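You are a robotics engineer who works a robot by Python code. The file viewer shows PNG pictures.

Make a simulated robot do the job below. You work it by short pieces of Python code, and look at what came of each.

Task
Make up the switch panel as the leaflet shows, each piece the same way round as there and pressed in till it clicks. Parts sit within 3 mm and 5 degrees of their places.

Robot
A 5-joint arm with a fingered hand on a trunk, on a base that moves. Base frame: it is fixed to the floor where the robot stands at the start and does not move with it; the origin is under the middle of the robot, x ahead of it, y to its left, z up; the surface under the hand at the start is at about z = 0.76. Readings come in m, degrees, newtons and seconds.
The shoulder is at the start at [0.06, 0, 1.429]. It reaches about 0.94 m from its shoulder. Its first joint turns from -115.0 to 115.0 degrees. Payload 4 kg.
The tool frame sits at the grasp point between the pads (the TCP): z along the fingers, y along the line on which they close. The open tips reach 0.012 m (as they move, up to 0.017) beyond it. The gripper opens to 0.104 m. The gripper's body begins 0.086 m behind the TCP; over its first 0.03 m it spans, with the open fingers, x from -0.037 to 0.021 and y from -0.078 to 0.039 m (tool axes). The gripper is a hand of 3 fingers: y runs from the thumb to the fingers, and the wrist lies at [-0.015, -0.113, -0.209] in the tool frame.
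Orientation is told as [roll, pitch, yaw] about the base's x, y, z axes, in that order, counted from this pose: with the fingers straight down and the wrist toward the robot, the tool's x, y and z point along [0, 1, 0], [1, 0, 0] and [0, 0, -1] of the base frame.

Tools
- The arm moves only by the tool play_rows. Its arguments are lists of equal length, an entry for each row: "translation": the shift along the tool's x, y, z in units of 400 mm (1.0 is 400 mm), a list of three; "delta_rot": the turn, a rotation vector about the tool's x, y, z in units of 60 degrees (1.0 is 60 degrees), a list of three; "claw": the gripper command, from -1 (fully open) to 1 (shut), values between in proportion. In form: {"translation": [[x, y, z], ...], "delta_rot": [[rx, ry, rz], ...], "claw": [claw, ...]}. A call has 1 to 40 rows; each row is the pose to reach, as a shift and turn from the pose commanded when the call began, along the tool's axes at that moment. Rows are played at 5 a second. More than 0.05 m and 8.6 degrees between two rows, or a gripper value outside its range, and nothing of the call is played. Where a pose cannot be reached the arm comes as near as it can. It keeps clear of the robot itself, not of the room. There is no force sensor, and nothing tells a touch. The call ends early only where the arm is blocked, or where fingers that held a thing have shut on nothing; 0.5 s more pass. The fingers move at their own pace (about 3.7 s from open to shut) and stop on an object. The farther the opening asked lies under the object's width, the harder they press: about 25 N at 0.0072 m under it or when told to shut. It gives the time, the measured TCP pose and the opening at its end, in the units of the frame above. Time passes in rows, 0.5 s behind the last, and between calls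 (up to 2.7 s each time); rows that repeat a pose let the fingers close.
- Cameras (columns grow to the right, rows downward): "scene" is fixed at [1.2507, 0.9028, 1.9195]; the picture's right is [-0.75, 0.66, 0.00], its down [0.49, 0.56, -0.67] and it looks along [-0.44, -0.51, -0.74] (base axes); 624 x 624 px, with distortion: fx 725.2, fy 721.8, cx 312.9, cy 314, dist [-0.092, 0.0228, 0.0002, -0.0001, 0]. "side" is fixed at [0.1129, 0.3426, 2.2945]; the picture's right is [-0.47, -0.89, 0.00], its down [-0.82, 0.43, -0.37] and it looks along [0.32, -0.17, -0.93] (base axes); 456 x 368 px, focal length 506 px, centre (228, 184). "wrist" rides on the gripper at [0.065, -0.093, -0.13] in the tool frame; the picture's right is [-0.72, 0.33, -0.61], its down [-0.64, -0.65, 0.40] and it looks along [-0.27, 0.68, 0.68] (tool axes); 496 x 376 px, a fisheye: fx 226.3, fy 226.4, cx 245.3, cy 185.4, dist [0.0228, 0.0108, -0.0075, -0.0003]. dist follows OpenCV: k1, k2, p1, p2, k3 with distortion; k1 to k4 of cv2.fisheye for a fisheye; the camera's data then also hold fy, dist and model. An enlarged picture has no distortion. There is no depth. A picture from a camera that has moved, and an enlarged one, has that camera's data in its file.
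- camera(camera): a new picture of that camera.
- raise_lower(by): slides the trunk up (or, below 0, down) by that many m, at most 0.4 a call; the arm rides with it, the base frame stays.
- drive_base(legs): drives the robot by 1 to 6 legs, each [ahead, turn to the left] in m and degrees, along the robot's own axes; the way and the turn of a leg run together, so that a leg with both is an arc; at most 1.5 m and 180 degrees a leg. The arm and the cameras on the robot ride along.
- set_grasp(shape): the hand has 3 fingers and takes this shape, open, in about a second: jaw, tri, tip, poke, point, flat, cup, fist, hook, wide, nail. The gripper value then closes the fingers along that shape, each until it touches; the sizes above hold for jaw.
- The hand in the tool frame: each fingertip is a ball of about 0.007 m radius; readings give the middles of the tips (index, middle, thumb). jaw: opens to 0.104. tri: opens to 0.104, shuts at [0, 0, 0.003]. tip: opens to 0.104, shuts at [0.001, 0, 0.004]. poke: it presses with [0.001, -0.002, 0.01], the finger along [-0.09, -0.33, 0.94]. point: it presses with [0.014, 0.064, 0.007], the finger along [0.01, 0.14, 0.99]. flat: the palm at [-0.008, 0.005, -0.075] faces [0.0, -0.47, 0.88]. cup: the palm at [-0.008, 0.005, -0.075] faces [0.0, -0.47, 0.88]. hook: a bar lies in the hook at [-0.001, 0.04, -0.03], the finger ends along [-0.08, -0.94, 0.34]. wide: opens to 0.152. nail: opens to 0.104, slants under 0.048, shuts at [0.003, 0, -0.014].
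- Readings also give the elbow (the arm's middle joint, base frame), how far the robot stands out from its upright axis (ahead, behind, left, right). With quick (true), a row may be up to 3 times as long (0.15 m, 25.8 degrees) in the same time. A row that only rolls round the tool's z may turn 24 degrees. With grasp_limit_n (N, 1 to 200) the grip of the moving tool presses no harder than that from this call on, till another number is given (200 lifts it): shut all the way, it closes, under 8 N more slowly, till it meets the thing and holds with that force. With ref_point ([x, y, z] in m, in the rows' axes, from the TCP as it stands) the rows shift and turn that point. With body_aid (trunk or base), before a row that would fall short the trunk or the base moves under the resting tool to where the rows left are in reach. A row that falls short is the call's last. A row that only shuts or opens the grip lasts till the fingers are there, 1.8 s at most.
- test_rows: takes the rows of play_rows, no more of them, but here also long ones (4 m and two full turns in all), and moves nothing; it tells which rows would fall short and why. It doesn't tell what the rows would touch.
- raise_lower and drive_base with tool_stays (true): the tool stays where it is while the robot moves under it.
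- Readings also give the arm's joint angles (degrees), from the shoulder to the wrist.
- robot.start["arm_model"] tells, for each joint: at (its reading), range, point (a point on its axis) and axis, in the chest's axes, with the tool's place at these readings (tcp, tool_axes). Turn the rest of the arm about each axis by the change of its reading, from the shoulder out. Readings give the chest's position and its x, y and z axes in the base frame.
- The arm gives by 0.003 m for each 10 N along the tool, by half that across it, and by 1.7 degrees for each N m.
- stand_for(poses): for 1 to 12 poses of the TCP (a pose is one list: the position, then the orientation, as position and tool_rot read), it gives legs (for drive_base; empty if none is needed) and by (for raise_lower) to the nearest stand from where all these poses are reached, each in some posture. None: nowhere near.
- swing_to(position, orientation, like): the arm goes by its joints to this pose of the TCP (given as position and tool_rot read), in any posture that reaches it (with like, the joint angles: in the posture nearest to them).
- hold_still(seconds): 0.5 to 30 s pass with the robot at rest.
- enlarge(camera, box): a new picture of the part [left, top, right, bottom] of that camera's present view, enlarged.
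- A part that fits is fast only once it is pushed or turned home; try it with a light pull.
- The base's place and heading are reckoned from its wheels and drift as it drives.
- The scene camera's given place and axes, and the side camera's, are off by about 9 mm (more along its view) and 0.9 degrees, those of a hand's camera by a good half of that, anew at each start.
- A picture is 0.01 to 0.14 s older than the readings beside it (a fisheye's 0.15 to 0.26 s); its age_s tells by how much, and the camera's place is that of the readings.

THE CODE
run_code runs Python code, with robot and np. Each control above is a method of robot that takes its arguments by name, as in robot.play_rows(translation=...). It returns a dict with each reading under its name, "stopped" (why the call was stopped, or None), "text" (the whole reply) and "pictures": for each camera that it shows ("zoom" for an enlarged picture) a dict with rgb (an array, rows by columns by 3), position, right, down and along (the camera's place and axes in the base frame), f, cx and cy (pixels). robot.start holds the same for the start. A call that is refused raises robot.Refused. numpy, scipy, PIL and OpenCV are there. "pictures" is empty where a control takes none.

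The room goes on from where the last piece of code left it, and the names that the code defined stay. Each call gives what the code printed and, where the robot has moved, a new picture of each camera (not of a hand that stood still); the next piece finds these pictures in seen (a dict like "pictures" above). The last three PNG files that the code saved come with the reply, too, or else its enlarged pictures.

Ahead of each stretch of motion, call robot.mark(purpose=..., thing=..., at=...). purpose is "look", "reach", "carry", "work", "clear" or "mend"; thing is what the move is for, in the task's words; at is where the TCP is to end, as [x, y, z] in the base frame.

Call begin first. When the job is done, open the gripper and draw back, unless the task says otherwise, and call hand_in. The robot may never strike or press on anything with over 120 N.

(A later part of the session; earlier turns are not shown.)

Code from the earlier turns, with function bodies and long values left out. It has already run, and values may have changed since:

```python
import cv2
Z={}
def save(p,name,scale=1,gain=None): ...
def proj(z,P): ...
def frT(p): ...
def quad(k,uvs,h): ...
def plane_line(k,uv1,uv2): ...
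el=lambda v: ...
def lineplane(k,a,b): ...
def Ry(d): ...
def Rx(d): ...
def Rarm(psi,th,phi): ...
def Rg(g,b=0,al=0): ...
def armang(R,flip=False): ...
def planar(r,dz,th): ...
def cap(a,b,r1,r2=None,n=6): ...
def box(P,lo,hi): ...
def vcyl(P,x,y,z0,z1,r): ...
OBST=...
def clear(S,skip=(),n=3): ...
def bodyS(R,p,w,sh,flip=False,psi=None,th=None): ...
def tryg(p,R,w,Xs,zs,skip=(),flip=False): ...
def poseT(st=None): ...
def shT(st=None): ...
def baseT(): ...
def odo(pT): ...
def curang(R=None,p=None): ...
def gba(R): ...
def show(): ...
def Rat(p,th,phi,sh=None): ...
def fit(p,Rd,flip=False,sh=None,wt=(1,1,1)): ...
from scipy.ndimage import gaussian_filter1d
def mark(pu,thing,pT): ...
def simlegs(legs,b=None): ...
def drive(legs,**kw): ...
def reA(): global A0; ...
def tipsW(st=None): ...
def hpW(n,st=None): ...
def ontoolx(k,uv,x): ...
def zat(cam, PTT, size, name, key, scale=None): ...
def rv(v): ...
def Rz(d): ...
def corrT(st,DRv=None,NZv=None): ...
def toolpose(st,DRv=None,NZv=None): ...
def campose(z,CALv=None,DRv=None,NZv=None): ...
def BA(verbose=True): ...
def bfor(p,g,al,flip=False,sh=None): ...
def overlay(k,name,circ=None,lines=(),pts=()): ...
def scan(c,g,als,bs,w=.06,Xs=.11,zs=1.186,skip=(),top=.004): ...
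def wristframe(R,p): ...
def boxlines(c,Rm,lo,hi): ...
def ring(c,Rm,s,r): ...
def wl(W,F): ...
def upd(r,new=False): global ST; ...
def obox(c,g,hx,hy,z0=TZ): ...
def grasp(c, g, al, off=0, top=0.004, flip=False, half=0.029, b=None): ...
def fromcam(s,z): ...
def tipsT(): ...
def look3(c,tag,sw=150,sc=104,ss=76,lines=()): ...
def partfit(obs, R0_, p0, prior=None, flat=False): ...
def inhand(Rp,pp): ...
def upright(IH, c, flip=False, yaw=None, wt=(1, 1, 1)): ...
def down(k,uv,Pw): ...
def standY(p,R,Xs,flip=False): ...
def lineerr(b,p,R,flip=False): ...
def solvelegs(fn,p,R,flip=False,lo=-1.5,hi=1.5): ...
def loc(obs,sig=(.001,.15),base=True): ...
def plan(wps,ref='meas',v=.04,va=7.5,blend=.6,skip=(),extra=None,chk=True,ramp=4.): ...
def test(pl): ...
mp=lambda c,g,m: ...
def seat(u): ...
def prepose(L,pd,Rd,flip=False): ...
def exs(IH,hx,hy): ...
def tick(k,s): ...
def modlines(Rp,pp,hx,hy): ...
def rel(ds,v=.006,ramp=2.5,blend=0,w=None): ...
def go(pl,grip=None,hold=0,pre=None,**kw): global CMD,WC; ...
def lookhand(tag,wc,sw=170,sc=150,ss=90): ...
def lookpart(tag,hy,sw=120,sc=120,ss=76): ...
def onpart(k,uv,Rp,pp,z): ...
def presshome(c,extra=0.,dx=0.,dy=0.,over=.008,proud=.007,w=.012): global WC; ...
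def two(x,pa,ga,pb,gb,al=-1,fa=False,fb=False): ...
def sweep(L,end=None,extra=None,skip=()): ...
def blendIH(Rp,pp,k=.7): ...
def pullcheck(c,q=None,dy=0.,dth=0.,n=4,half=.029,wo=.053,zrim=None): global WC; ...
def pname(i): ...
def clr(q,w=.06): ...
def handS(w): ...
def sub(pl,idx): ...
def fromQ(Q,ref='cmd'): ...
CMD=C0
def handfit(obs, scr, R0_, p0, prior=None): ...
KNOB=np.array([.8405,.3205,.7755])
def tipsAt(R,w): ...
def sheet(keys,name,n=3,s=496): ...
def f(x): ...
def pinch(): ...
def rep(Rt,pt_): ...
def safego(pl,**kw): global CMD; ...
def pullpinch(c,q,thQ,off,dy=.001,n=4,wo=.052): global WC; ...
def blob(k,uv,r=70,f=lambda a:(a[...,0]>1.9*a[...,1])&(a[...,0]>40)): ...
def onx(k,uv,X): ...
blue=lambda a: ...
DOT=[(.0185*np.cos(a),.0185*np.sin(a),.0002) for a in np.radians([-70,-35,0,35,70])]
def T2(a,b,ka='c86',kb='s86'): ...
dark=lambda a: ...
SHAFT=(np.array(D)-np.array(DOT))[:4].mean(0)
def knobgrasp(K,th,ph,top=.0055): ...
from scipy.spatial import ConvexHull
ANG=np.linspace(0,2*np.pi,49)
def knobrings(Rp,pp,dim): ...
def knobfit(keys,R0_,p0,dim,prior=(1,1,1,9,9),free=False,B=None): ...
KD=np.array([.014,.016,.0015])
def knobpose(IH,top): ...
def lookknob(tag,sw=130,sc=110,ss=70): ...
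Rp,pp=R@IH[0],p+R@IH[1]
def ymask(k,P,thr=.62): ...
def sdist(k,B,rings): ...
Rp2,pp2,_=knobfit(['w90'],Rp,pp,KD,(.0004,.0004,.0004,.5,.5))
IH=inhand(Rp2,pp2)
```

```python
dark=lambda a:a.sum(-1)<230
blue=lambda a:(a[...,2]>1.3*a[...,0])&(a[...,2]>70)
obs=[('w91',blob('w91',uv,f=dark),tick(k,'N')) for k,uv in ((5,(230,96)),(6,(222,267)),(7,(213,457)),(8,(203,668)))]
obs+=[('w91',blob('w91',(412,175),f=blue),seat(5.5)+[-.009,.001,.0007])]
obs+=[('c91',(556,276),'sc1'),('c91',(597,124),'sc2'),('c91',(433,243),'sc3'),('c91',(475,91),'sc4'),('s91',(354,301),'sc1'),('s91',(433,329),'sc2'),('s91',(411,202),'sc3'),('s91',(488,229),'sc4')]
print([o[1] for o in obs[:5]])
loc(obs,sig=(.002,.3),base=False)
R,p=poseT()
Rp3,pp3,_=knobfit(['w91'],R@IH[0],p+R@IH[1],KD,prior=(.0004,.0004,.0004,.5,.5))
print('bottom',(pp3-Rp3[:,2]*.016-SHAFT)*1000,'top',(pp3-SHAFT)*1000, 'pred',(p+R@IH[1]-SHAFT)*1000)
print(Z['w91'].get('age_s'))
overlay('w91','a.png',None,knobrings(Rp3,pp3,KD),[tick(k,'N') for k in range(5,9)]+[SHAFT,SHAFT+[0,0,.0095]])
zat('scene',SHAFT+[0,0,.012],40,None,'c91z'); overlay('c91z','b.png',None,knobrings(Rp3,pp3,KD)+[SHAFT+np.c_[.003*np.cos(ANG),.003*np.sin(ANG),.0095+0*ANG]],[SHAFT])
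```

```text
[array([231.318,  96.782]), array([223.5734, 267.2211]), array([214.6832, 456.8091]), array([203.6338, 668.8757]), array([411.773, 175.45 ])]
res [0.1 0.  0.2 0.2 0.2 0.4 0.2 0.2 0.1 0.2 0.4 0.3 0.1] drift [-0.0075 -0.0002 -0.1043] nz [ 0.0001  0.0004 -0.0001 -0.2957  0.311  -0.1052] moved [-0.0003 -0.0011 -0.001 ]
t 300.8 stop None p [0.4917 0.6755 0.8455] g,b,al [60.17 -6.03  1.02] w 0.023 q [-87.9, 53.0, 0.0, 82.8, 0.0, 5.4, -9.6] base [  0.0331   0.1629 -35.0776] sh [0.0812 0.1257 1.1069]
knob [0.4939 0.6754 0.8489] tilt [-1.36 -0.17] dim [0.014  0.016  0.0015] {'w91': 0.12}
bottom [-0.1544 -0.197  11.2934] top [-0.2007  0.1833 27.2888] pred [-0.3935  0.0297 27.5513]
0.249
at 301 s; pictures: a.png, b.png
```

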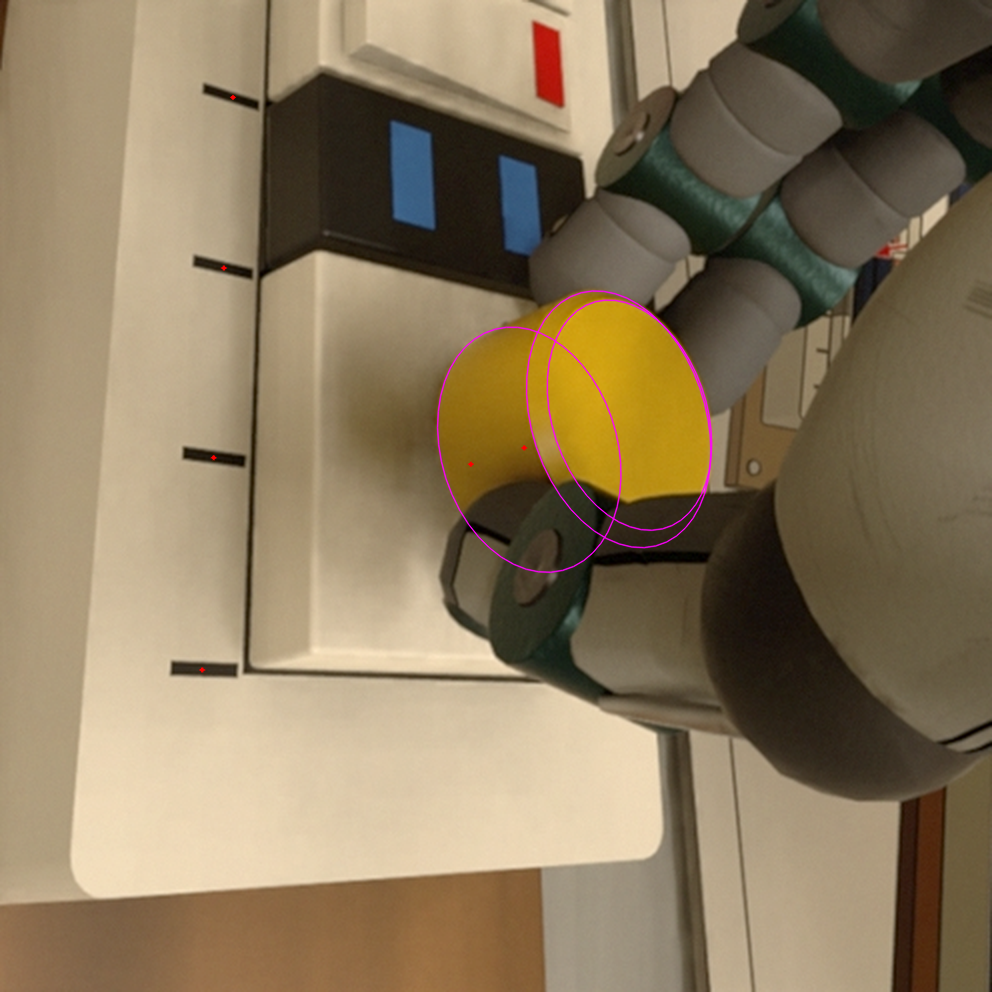

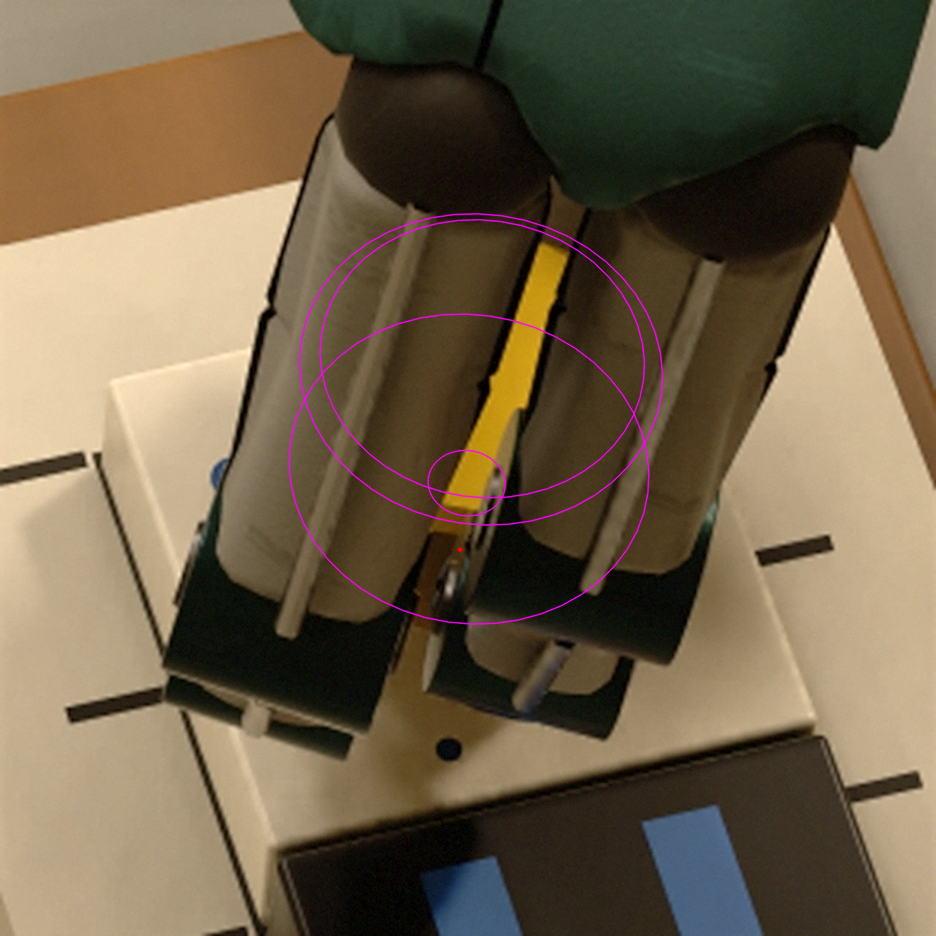

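```python
print([ (i,np.round(proj('c91z',frT(SHAFT+np.array(d))),1).tolist()) for i,d in (enumerate(DOT) if not isinstance(DOT,dict) else DOT.items())])
print(blob('c91z',(449,749),f=lambda a:a.sum(-1)<130))
for k,s,uv in ((6,'N',(885,787)),(7,'N',(795,549))): print(proj('c91z',frT(tick(k,s))),blob('c91z',uv,f=lambda a:a.sum(-1)<200))
for d in np.eye(3): print(d,proj('c91z',frT(pp3+d*.001))-proj('c91z',frT(pp3)),proj('w91',frT(pp3+d*.001))-proj('w91',frT(pp3)))
print((tipsT()-pp3)*1000)
```

```text
[(0, [318.0, 383.4]), (1, [235.4, 478.2]), (2, [233.2, 599.2]), (3, [313.6, 702.7]), (4, [447.8, 750.3])]
[448.432 749.008]
[872.4555 789.6901] [606.743  849.8987]
[784.1606 552.6772] [793.4556 550.4254]
[1. 0. 0.] [-12.4063   2.7874] [6.4763 1.2983]
[0. 1. 0.] [ 3.8405 10.6143] [-0.5874 -9.1267]
[0. 0. 1.] [ 0.7102 -7.1943] [ 6.6406 -2.0427]
[[  1.8014  18.4519  -7.9152]
 [ 16.9813  10.1499  -5.0767]
 [-10.6066 -15.9783  -5.9732]]
at 301 s; pictures: none, as the robot has not moved
```

```python
IH=inhand(Rp3,pp3)
go(rel([[-.0002,-.0001,-.002],[-.0002,-.0001,-.0075]],v=.003),hold=0)
lookknob('92')
```

```text
t 302.3 stop None p [0.4925 0.6765 0.8367] g,b,al [60.03 -6.13  0.82] w 0.0219 q [-87.8, 54.1, 0.0, 82.4, 0.0, 4.8, -9.7] base [  0.0331   0.1629 -35.0776] sh [0.081  0.1256 1.1069]
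err mm [-0.5 -1.5 -4.4] deg [-0.52  0.18 -0.21]
ticks [(4, 'F', [586, 46]), (5, 'F', [594, 185]), (5, 'N', [266, 78]), (6, 'F', [602, 337]), (6, 'N', [258, 255]), (7, 'F', [612, 503]), (7, 'N', [250, 451]), (8, 'F', [622, 685]), (8, 'N', [240, 672])]
at 302 s; pictures: scene, wrist, side, a.png, b.png, c.png
```

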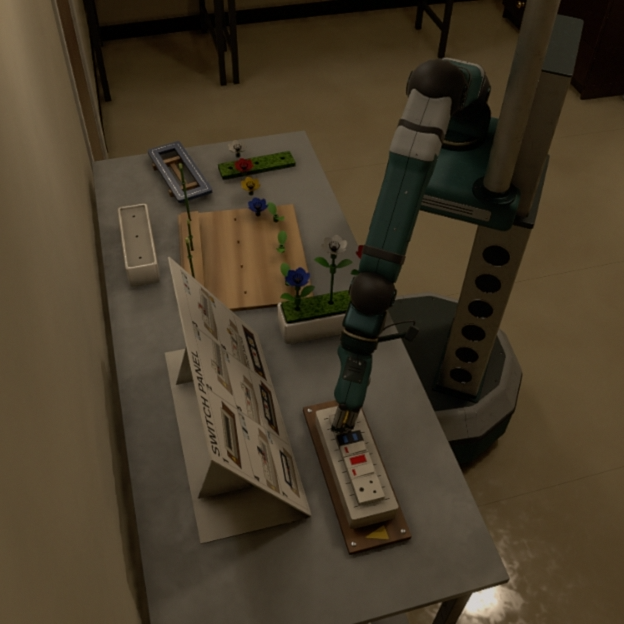

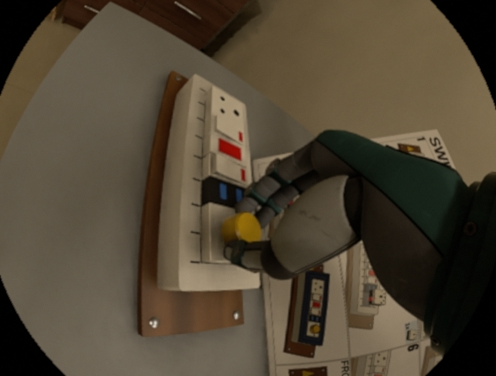

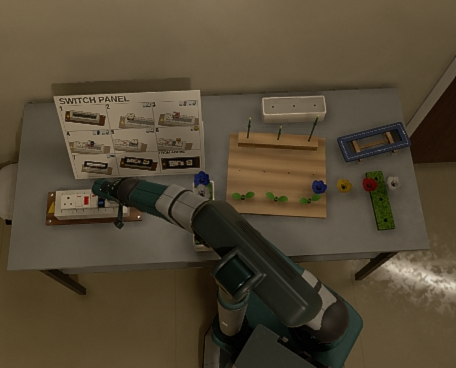

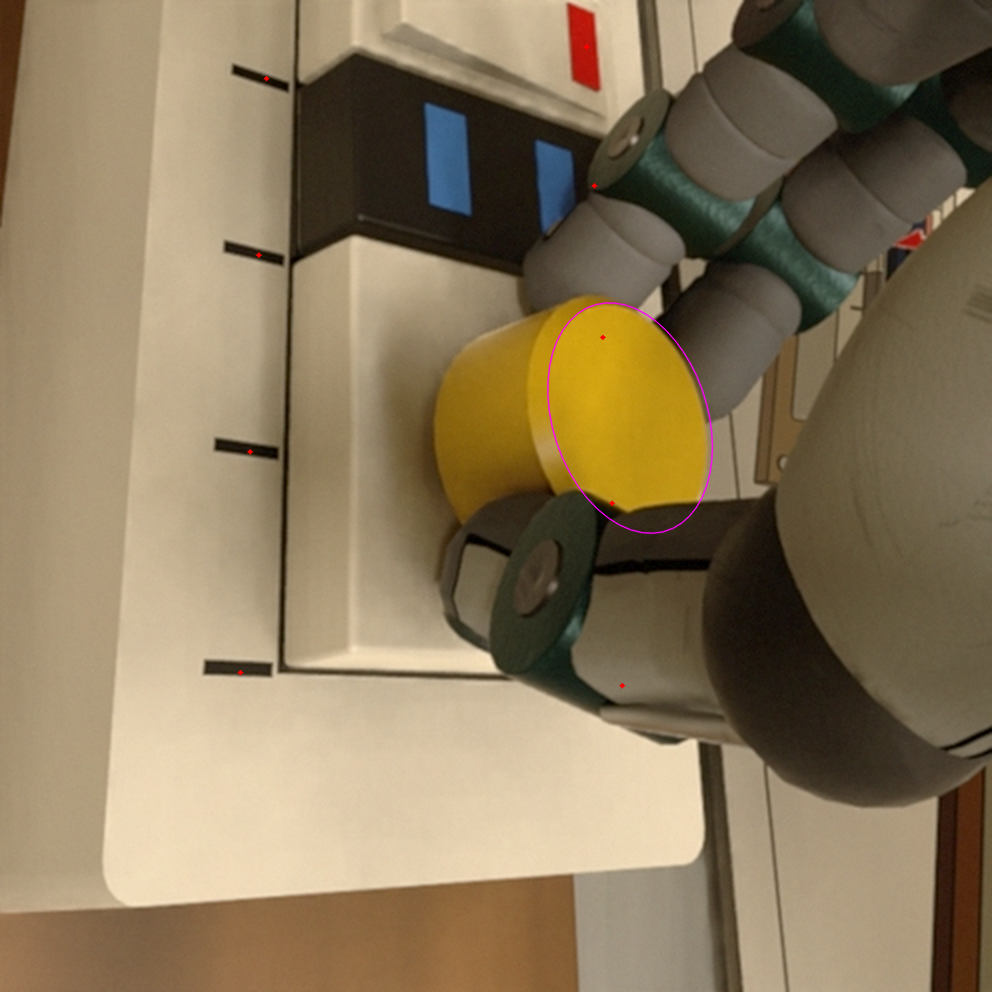

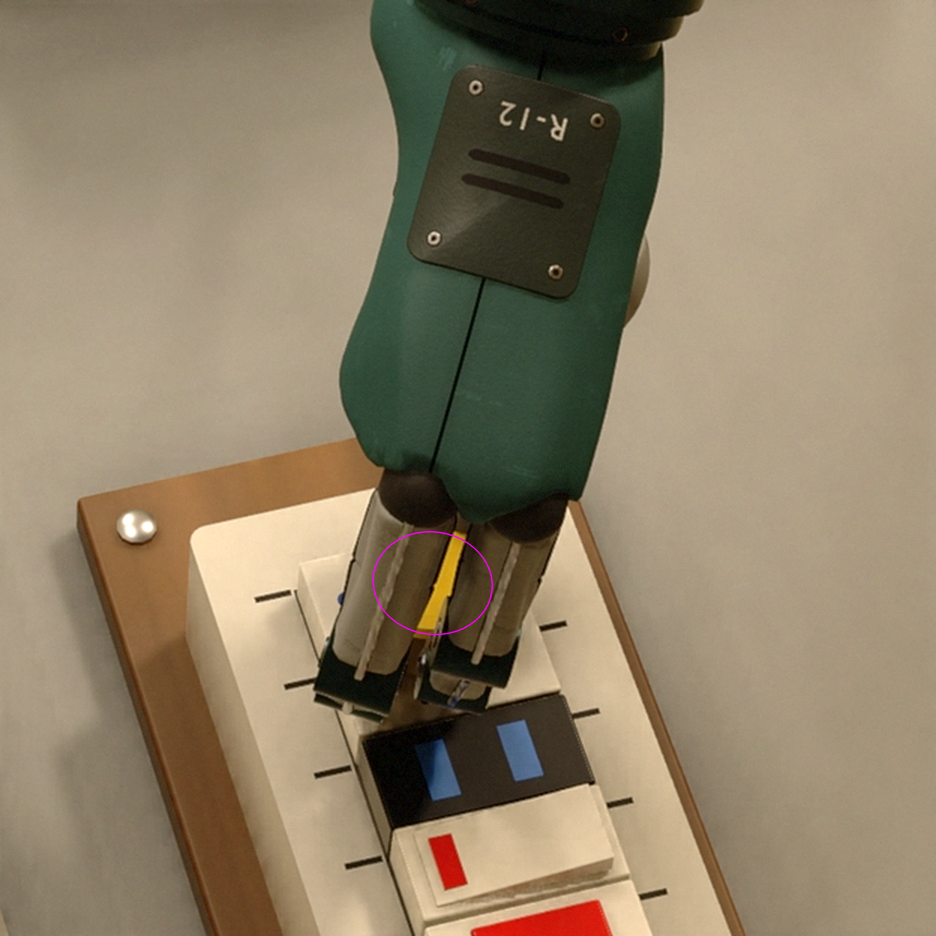

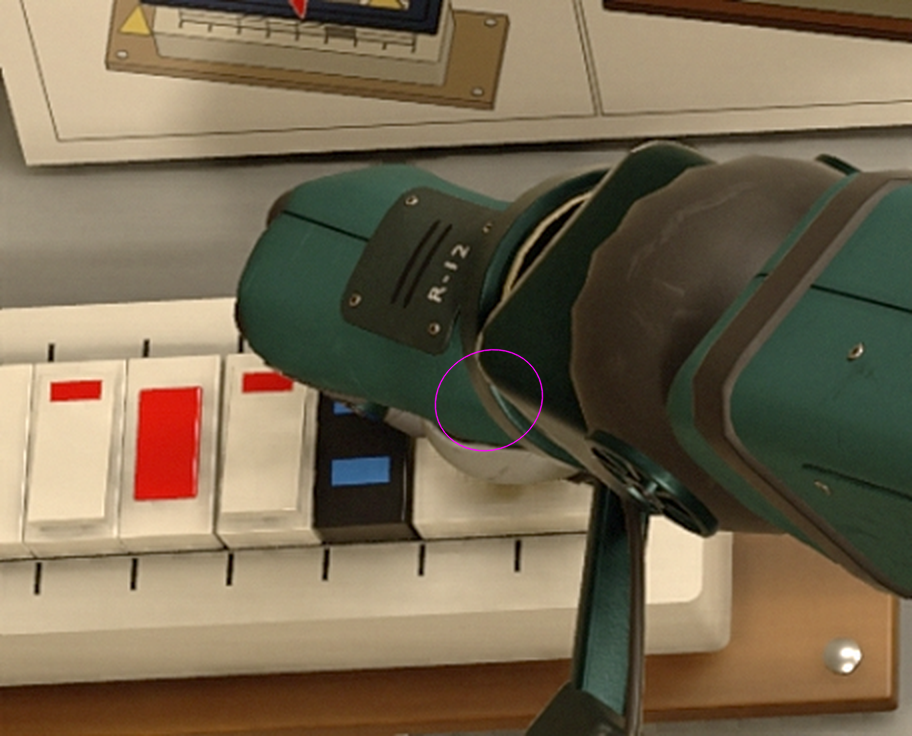

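```python
def knobmeas(tag,tk,usb,cs,ss,prior=(.0005,.0005,.001,.7,.7)):
    w='w'+tag
    obs=[(w,blob(w,uv,f=dark),tick(k,'N')) for k,uv in zip((5,6,7,8),tk)]+[(w,blob(w,usb,f=blue),seat(5.5)+[-.009,.001,.0007])]
    obs+=[('c'+tag,uv,'sc%d'%(i+1)) for i,uv in enumerate(cs)]+[('s'+tag,uv,'sc%d'%(i+1)) for i,uv in enumerate(ss)]
    loc(obs,sig=(.002,.3),base=False); R,p=poseT(); pr=p+R@IH[1]
    Rp,pp,_=knobfit([w],np.eye(3),np.r_[SHAFT[:2],pr[2]],KD,prior=prior)
    print('bottom',(pp-Rp[:,2]*.016-SHAFT)*1000,'top',(pp-SHAFT)*1000,'pred',(pr-SHAFT)*1000,'cmd-p',(CMD[1]-p)*1000); print('tips',(tipsT()-SHAFT)*1000)
    overlay(w,'a.png',None,knobrings(Rp,pp,KD),[tick(k,'N') for k in range(5,9)])
    zat('scene',SHAFT+[0,0,.012],40,None,'c%sz'%tag); overlay('c%sz'%tag,'b.png',None,knobrings(Rp,pp,KD),[])
    return Rp,pp
Rp4,pp4=knobmeas('92',[(260,77),(254,252),(246,448),(238,668)],(447,158),[(556,272),(597,120),(434,238),(476,87)],[(355,299),(434,328),(412,200),(488,228)])
```

```text
res [0.1 0.  0.1 0.1 0.1 0.3 0.2 0.2 0.1 0.3 0.2 0.4 0.2] drift [-0.0075 -0.0002 -0.1043] nz [-0.0002 -0.0001  0.0008  0.0329  0.1162 -0.0689] moved [-0.     -0.0006  0.0008]
t 302.3 stop None p [0.4925 0.6758 0.8375] g,b,al [60.06 -5.97  1.17] w 0.0219 q [-87.8, 54.1, 0.0, 82.4, 0.0, 4.8, -9.7] base [  0.0331   0.1629 -35.0776] sh [0.081  0.1256 1.1069]
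knob [0.4948 0.6755 0.8401] tilt [-0.8  -0.32] dim [0.014  0.016  0.0015] {'w92': 0.18}
bottom [0.8006 0.0996 2.4901] top [ 0.7114  0.3224 18.4883] pred [ 0.6485  0.4929 19.3477] cmd-p [0.5421 2.1239 3.5655]
tips [[  2.2786  18.7236  12.0741]
 [ 17.6514  10.6248  14.3074]
 [ -9.3393 -14.7572  12.2606]]
at 302 s; pictures: a.png, b.png
```

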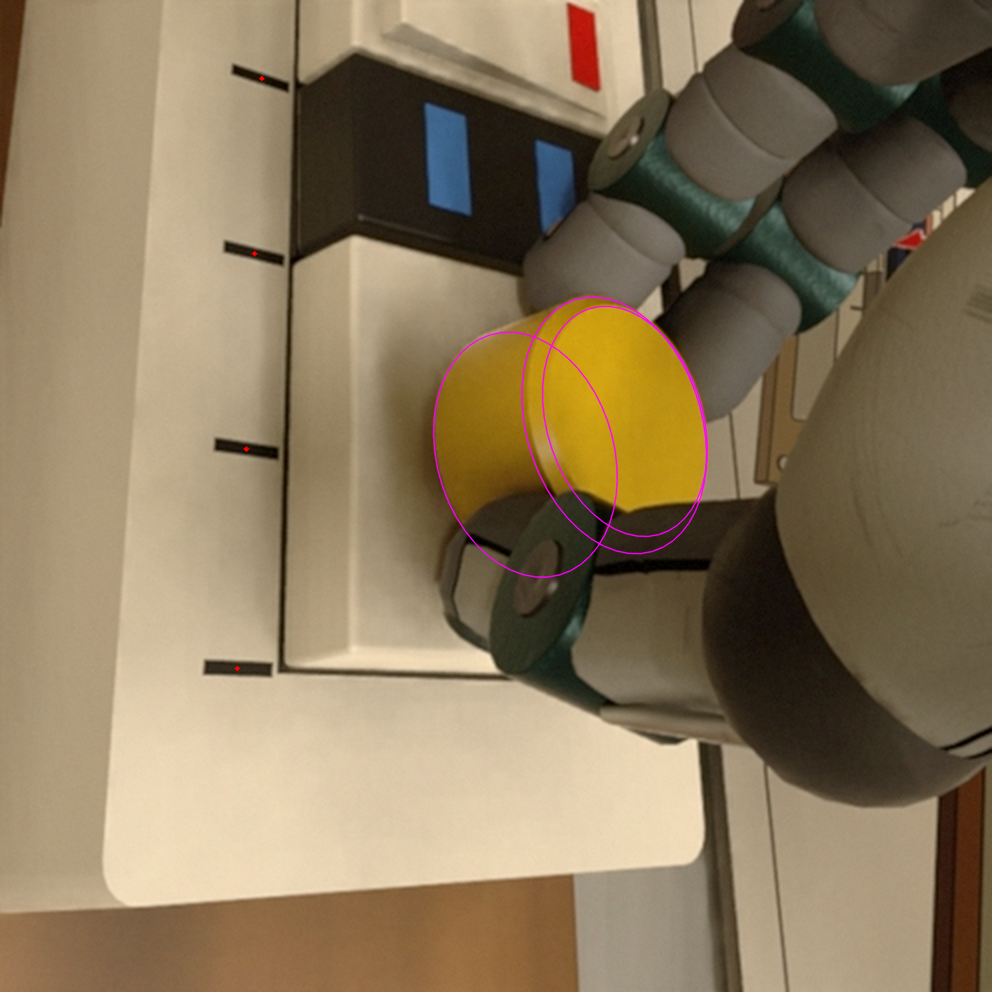

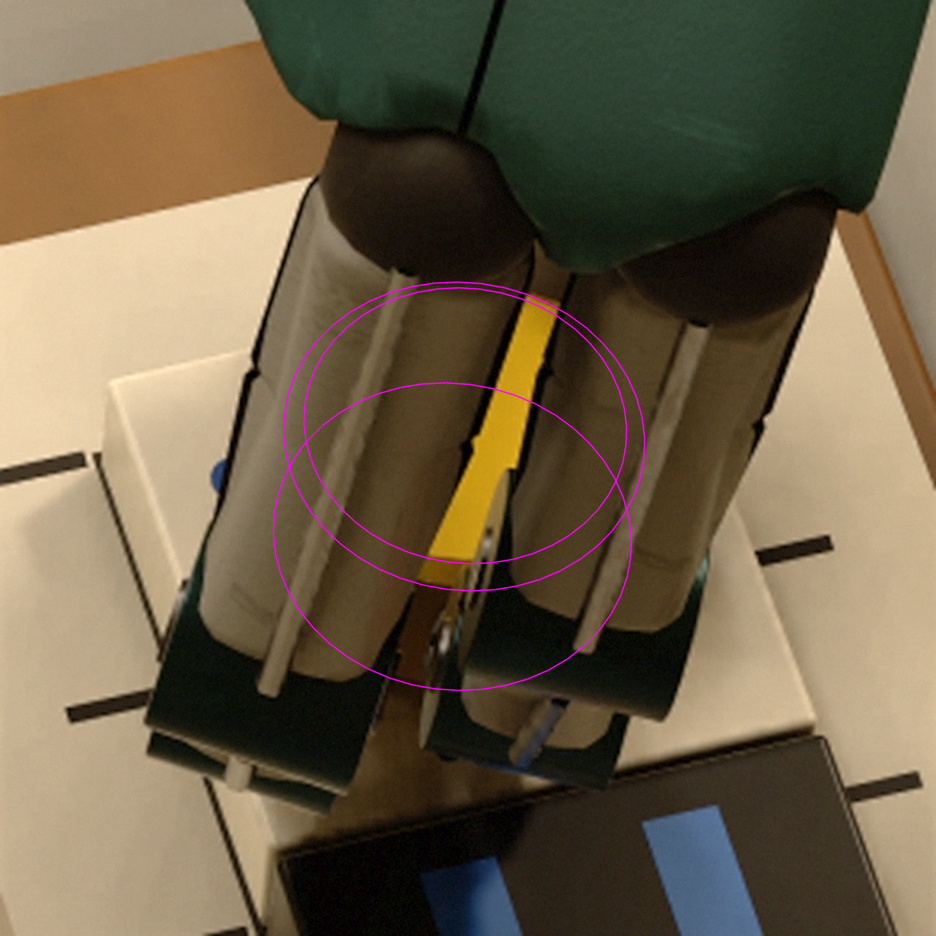

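```python
P_UNL=CMD[1].copy()
mark('work','knob',poseT()[1]+[0,0,-.003])
go(rel([[0,0,-.010]],v=.003),hold=1,grasp_limit_n=25)
lookknob('93')
```

```text
t 303.8 stop None p [0.492  0.6754 0.8353] g,b,al [60.15 -5.93  1.45] w 0.0203 q [-87.9, 54.6, 0.0, 82.0, 0.0, 4.5, -9.7] base [  0.0331   0.1629 -35.0776] sh [0.0812 0.1237 1.1061]
err mm [-1.1 -2.5  4.2] deg [ 0.13  0.04 -0.08]
ticks [(4, 'F', [591, 41]), (5, 'F', [600, 179]), (5, 'N', [275, 69]), (6, 'F', [610, 329]), (6, 'N', [268, 244]), (7, 'F', [621, 494]), (7, 'N', [261, 440]), (8, 'F', [632, 676]), (8, 'N', [253, 660])]
at 304 s; pictures: scene, wrist, side, a.png, b.png, c.png
```

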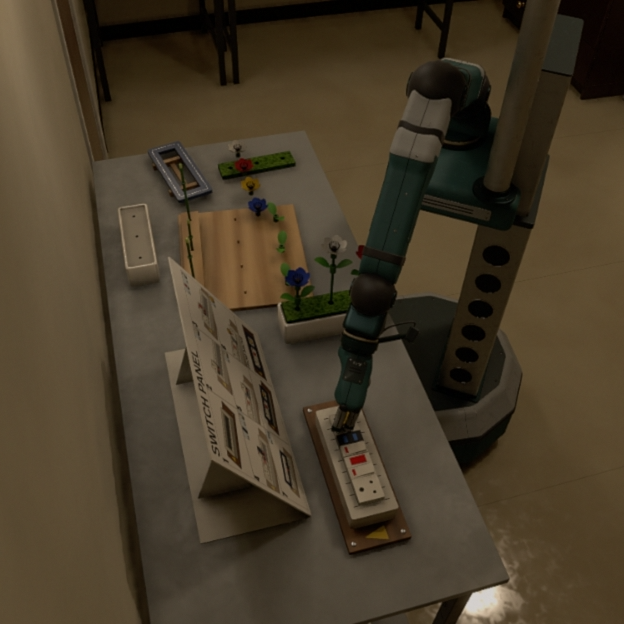

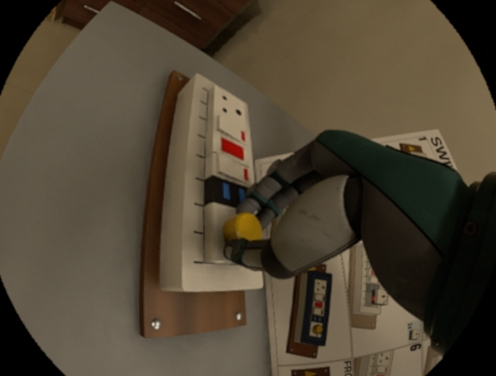

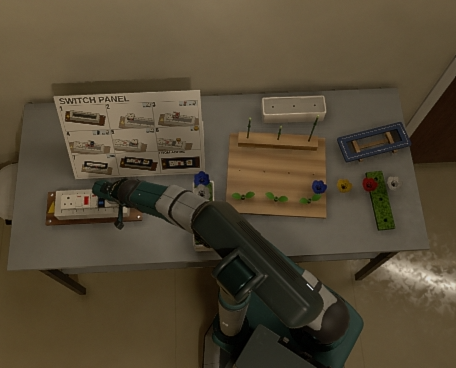

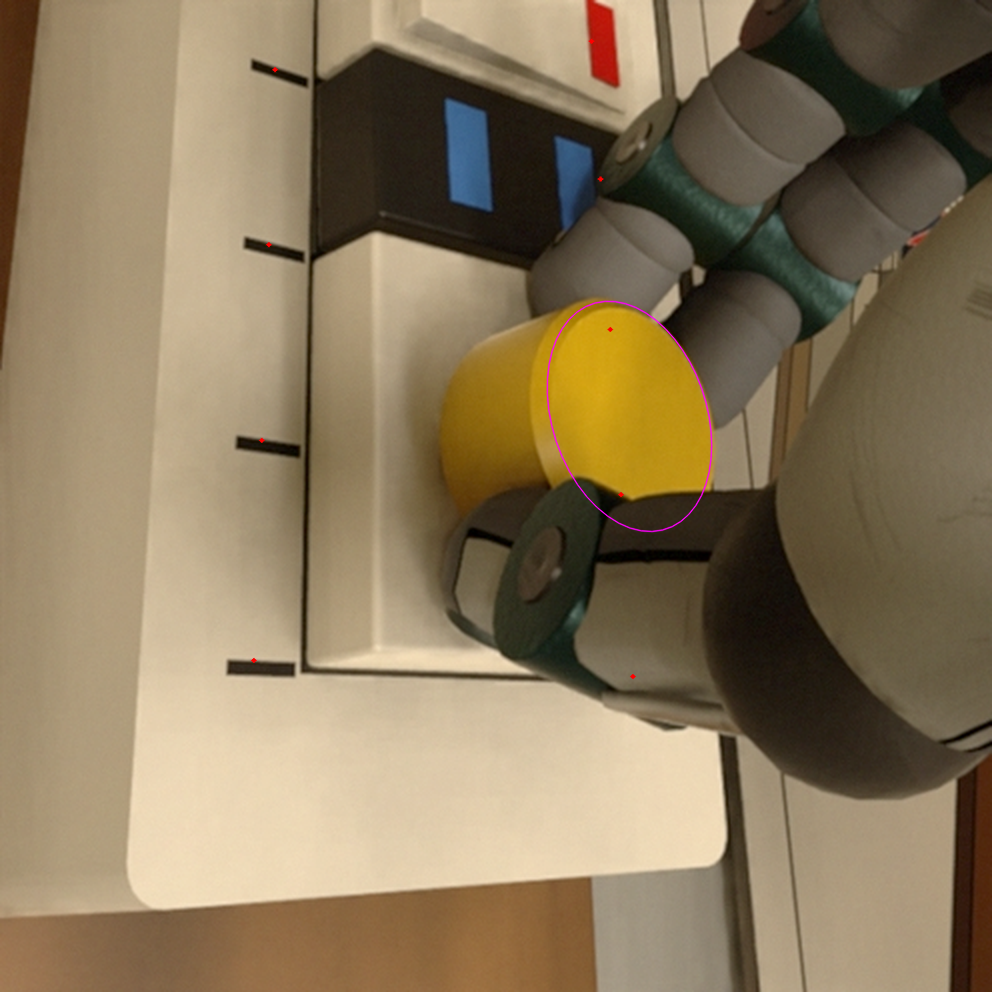

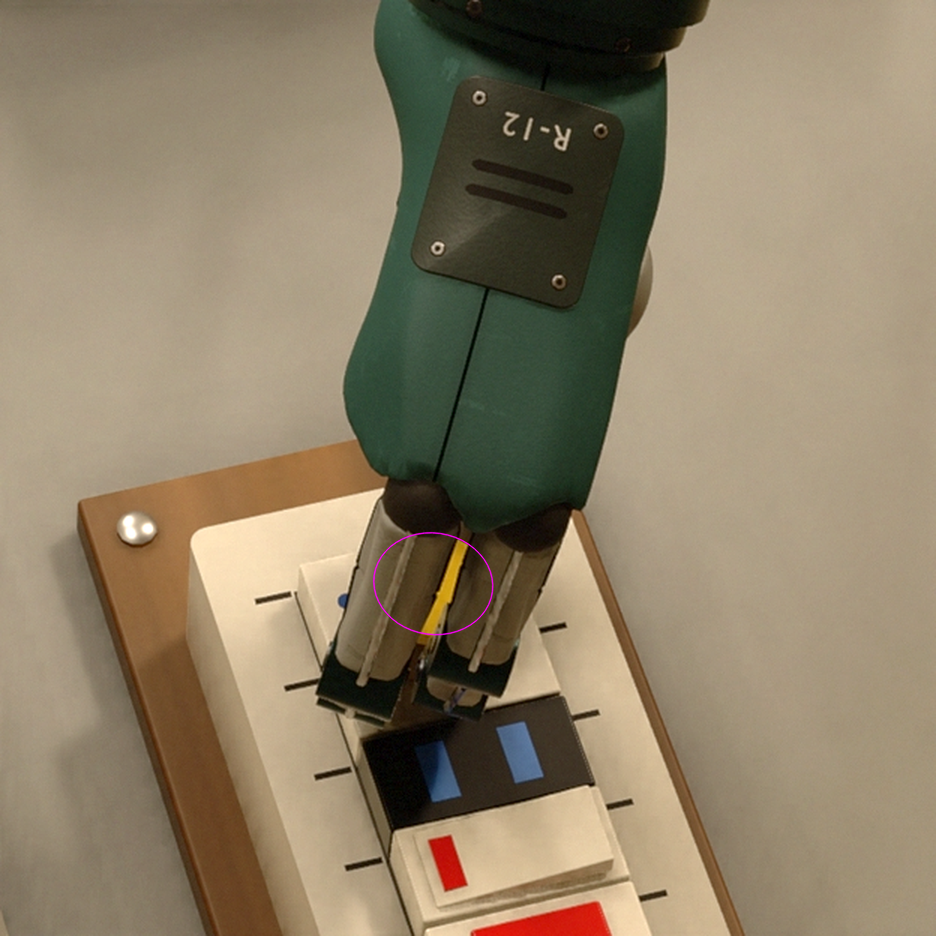

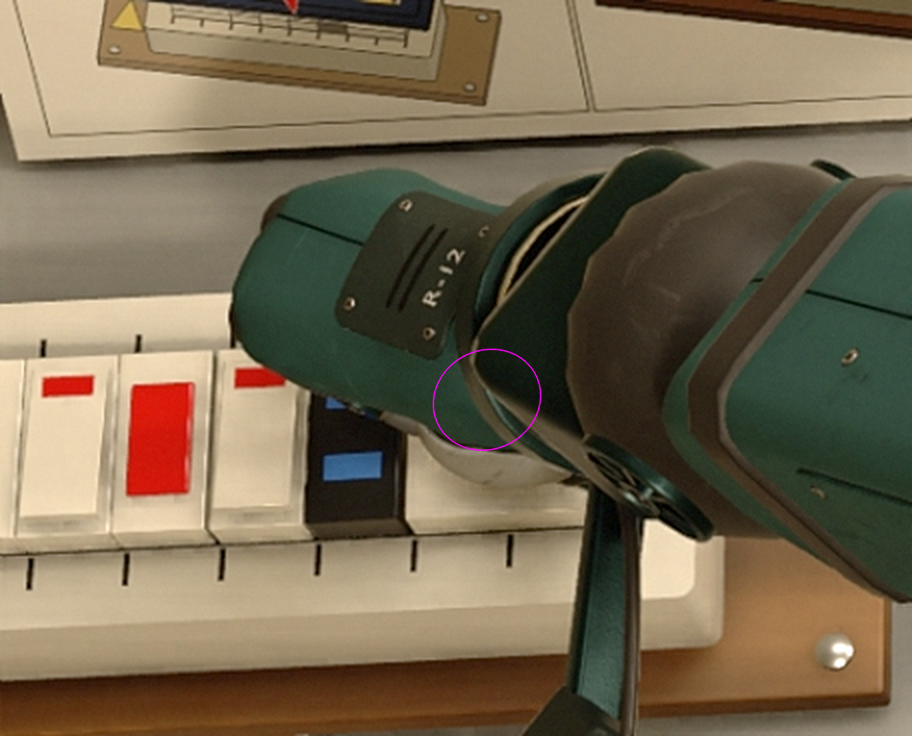

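```python
Rp5,pp5=knobmeas('93',[(279,73),(274,249),(268,446),(261,668)],(468,154),[(559,282),(601,131),(437,248),(479,98)],[(349,303),(428,332),(406,205),(483,232)],prior=(.0002,.0002,.002,.5,.5))
```

```text
res [0.1 0.  0.2 0.1 0.1 0.3 0.3 0.  0.1 0.2 0.3 0.3 0.2] drift [-0.0075 -0.0002 -0.1043] nz [-0.0002  0.0008  0.0001 -0.0454  0.2499 -0.1149] moved [-0.0004  0.0009 -0.0007]
t 303.8 stop None p [0.4916 0.6763 0.8346] g,b,al [60.1  -5.92  1.3 ] w 0.0203 q [-87.9, 54.6, 0.0, 82.0, 0.0, 4.5, -9.7] base [  0.0331   0.1629 -35.0776] sh [0.0812 0.1237 1.1061]
knob [0.4941 0.6751 0.8381] tilt [-0.35 -0.53] dim [0.014  0.016  0.0015] {'w93': 0.21}
bottom [ 0.1391 -0.1633  0.5074] top [-0.0077 -0.0664 16.5065] pred [-0.213   0.9194 16.4267] cmd-p [ 1.4028  1.6906 -3.5132]
tips [[  1.7403  18.2458  10.6701]
 [ 16.1969   8.4189  11.241 ]
 [ -9.3748 -14.3257   9.2807]]
at 304 s; pictures: a.png, b.png
```

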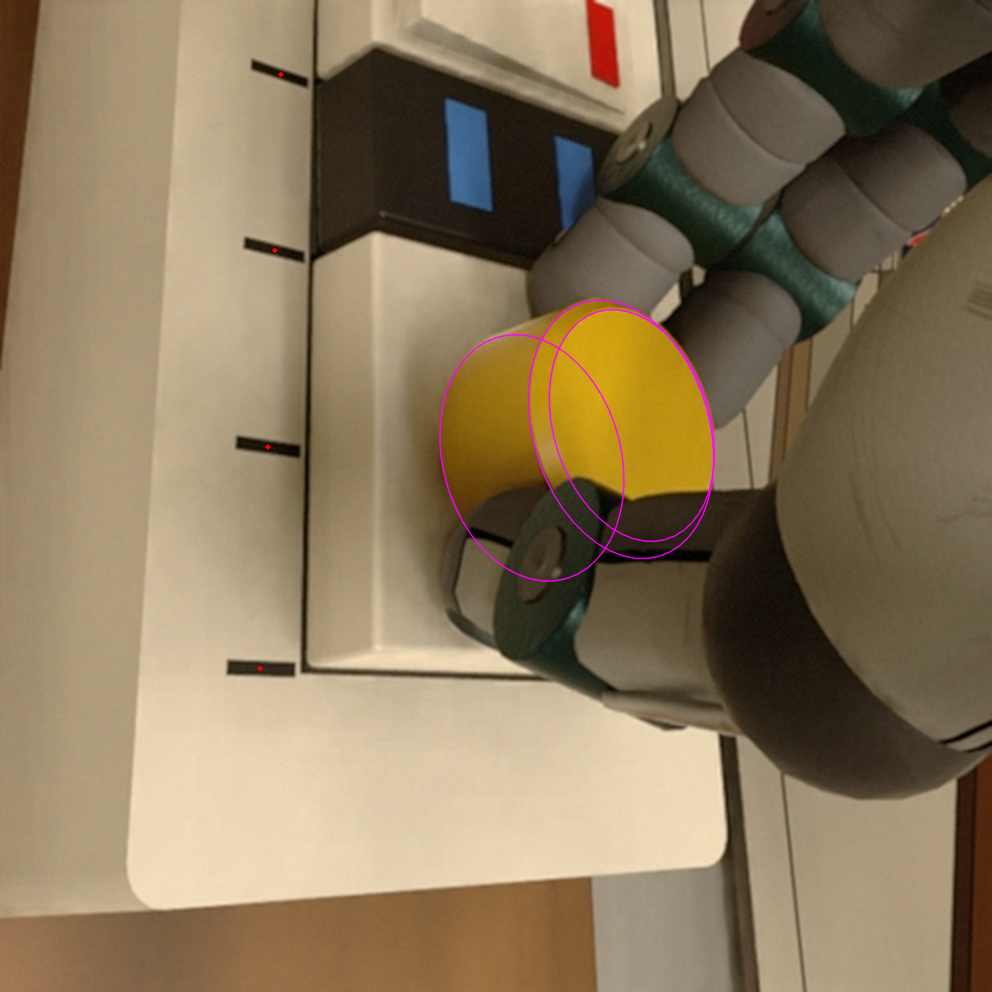

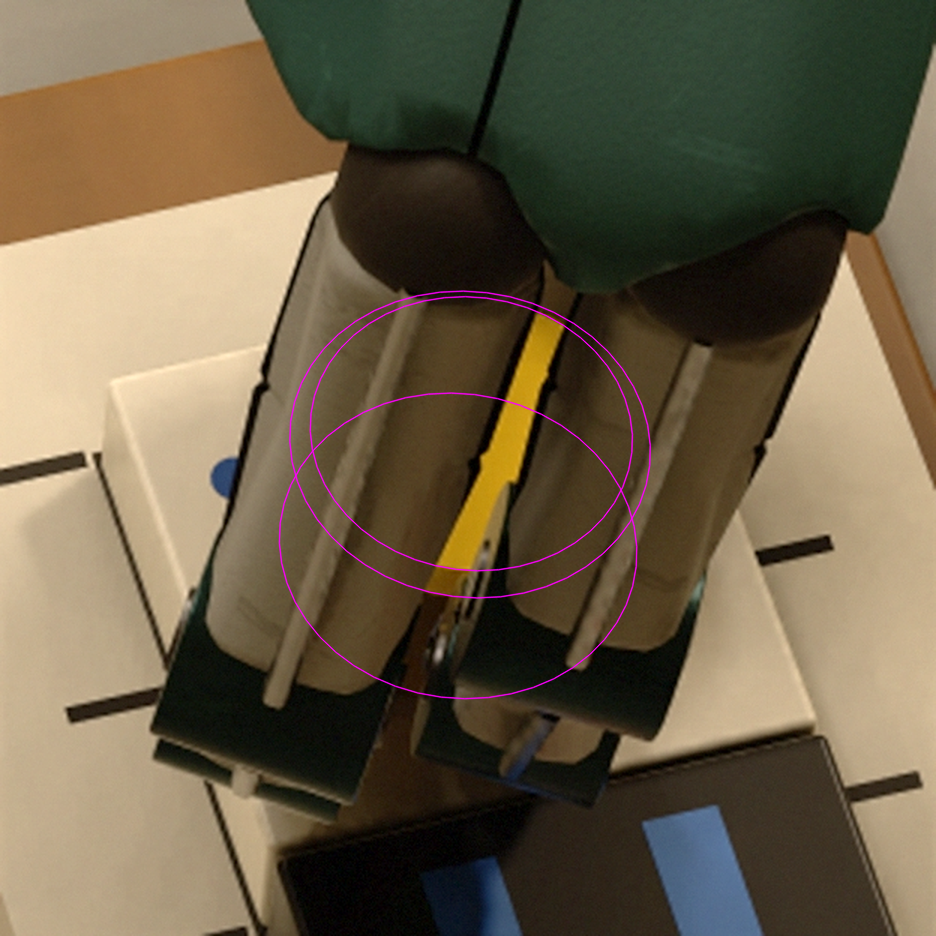

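```python
mark('work','knob',poseT()[1]+[0,0,.002])
go(rel([[0,0,.0108]],v=.004),hold=1,grasp_limit_n=5)
lookknob('94')
```

```text
t 305.5 stop None p [0.4918 0.6763 0.8366] g,b,al [59.96 -5.81  1.07] w 0.0213 q [-87.9, 54.2, 0.0, 82.2, 0.0, 4.9, -9.6] base [  0.0331   0.1629 -35.0776] sh [0.0823 0.1273 1.1061]
err mm [-1.2 -1.7 -5.3] deg [-0.18  0.28 -0.29]
ticks [(4, 'F', [587, 47]), (5, 'F', [596, 186]), (5, 'N', [269, 80]), (6, 'F', [606, 336]), (6, 'N', [263, 255]), (7, 'F', [616, 502]), (7, 'N', [255, 451]), (8, 'F', [627, 684]), (8, 'N', [247, 671])]
at 305 s; pictures: scene, wrist, side, a.png, b.png, c.png
```

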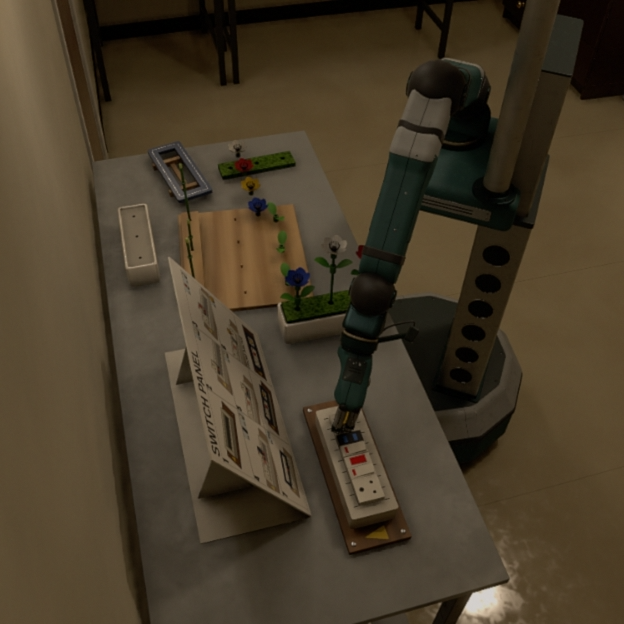

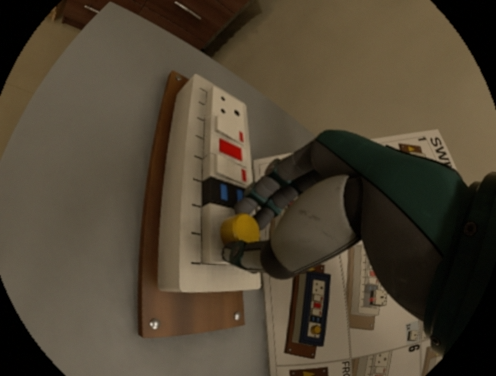

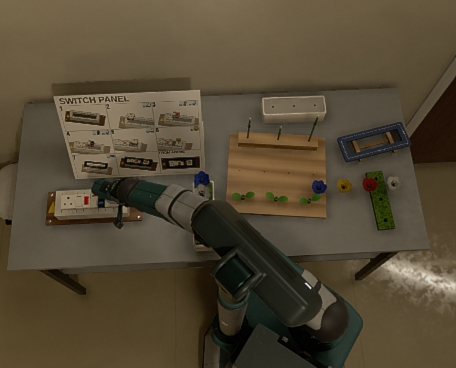

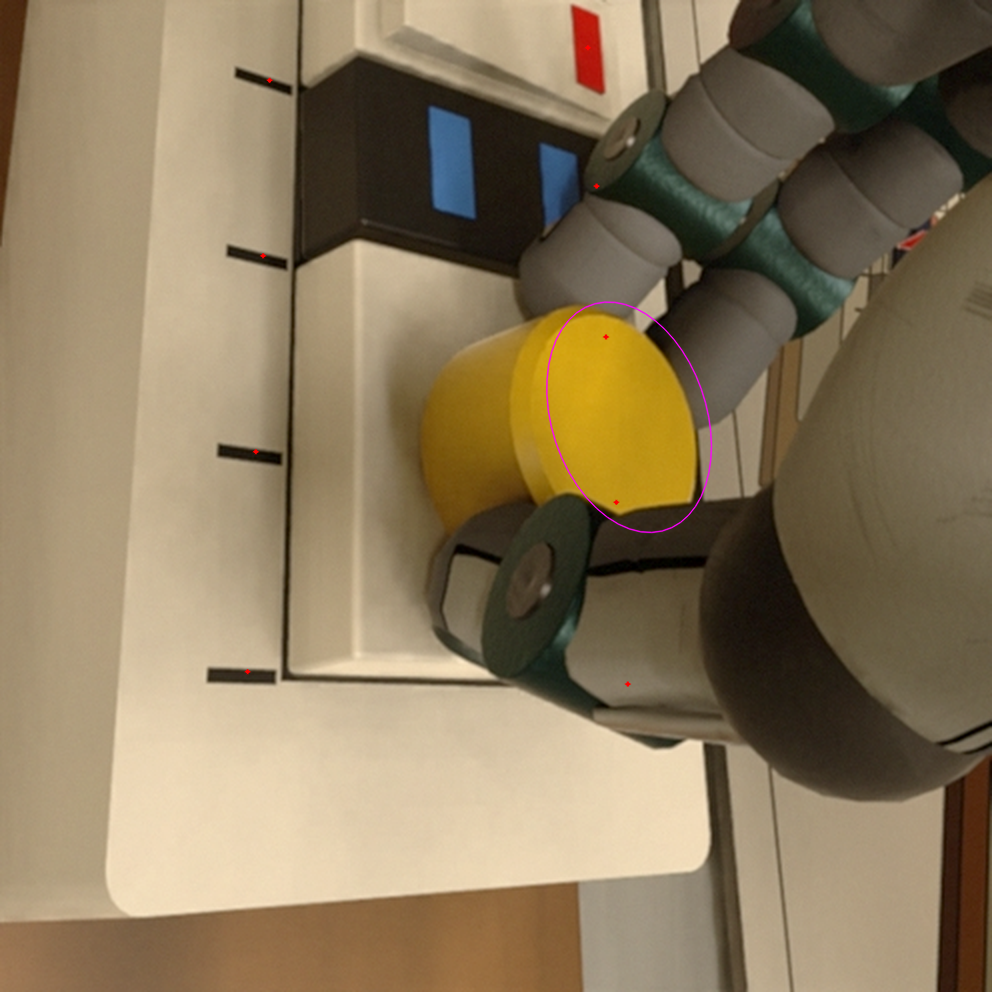

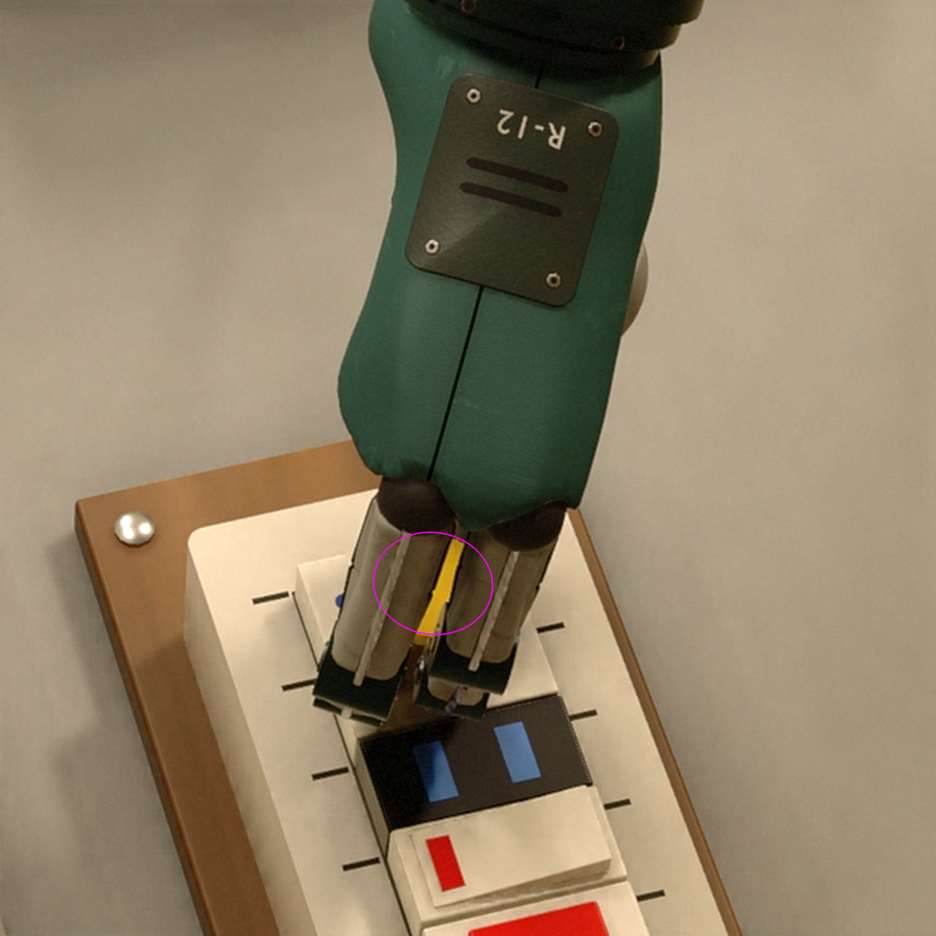

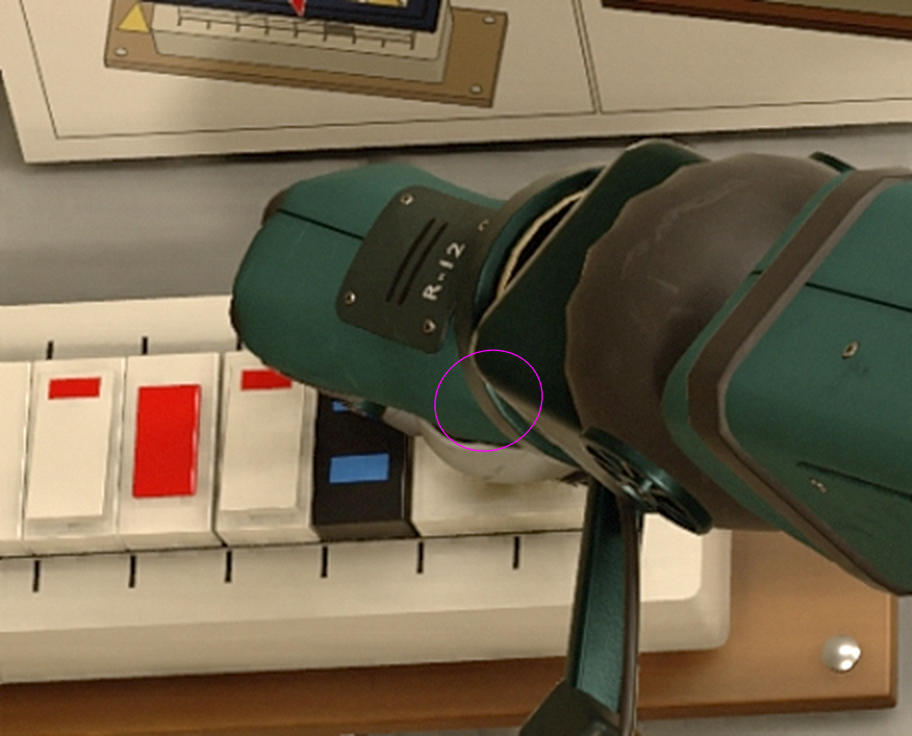

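```python
Rp6,pp6=knobmeas('94',[(263,81),(257,257),(249,454),(241,676)],(452,162),[(553,280),(595,129),(432,246),(474,95)],[(349,298),(429,326),(407,199),(484,226)],prior=(.0002,.0002,.003,.5,.5))
print(OBST.keys())
```

```text
res [0.1 0.  0.2 0.  0.1 0.2 0.3 0.2 0.1 0.1 0.3 0.3 0.2] drift [-0.0075 -0.0002 -0.1043] nz [ 0.0006  0.0009  0.0002 -0.105   0.1635 -0.0711] moved [0.0006 0.0004 0.0001]
t 305.5 stop None p [0.4925 0.6767 0.8367] g,b,al [60.   -5.91  1.11] w 0.0213 q [-87.9, 54.2, 0.0, 82.2, 0.0, 4.9, -9.6] base [  0.0331   0.1629 -35.0776] sh [0.0823 0.1273 1.1061]
knob [0.4938 0.6751 0.8384] tilt [-0.62 -0.77] dim [0.014  0.016  0.0015] {'w94': 0.24}
bottom [-0.0068 -0.2268  0.7864] top [-0.2206 -0.0544 16.784 ] pred [ 0.6061  1.3523 18.5152] cmd-p [0.5895 1.2634 5.1948]
tips [[  1.5679  20.0974  10.6453]
 [ 16.9747  10.4597  12.9156]
 [-11.01   -15.7481  11.9569]]
dict_keys(['wall', 'table', 'leaflet', 'gusset', 'pot', 'rack', 'stem1', 'stem2', 'stem3', 'flB', 'flW', 'flR', 'sample', 'board', 'leaves', 'flY', 'flR2', 'grass', 'housing', 'plate', 'socket', 'frame'])
at 305 s; pictures: a.png, b.png
```

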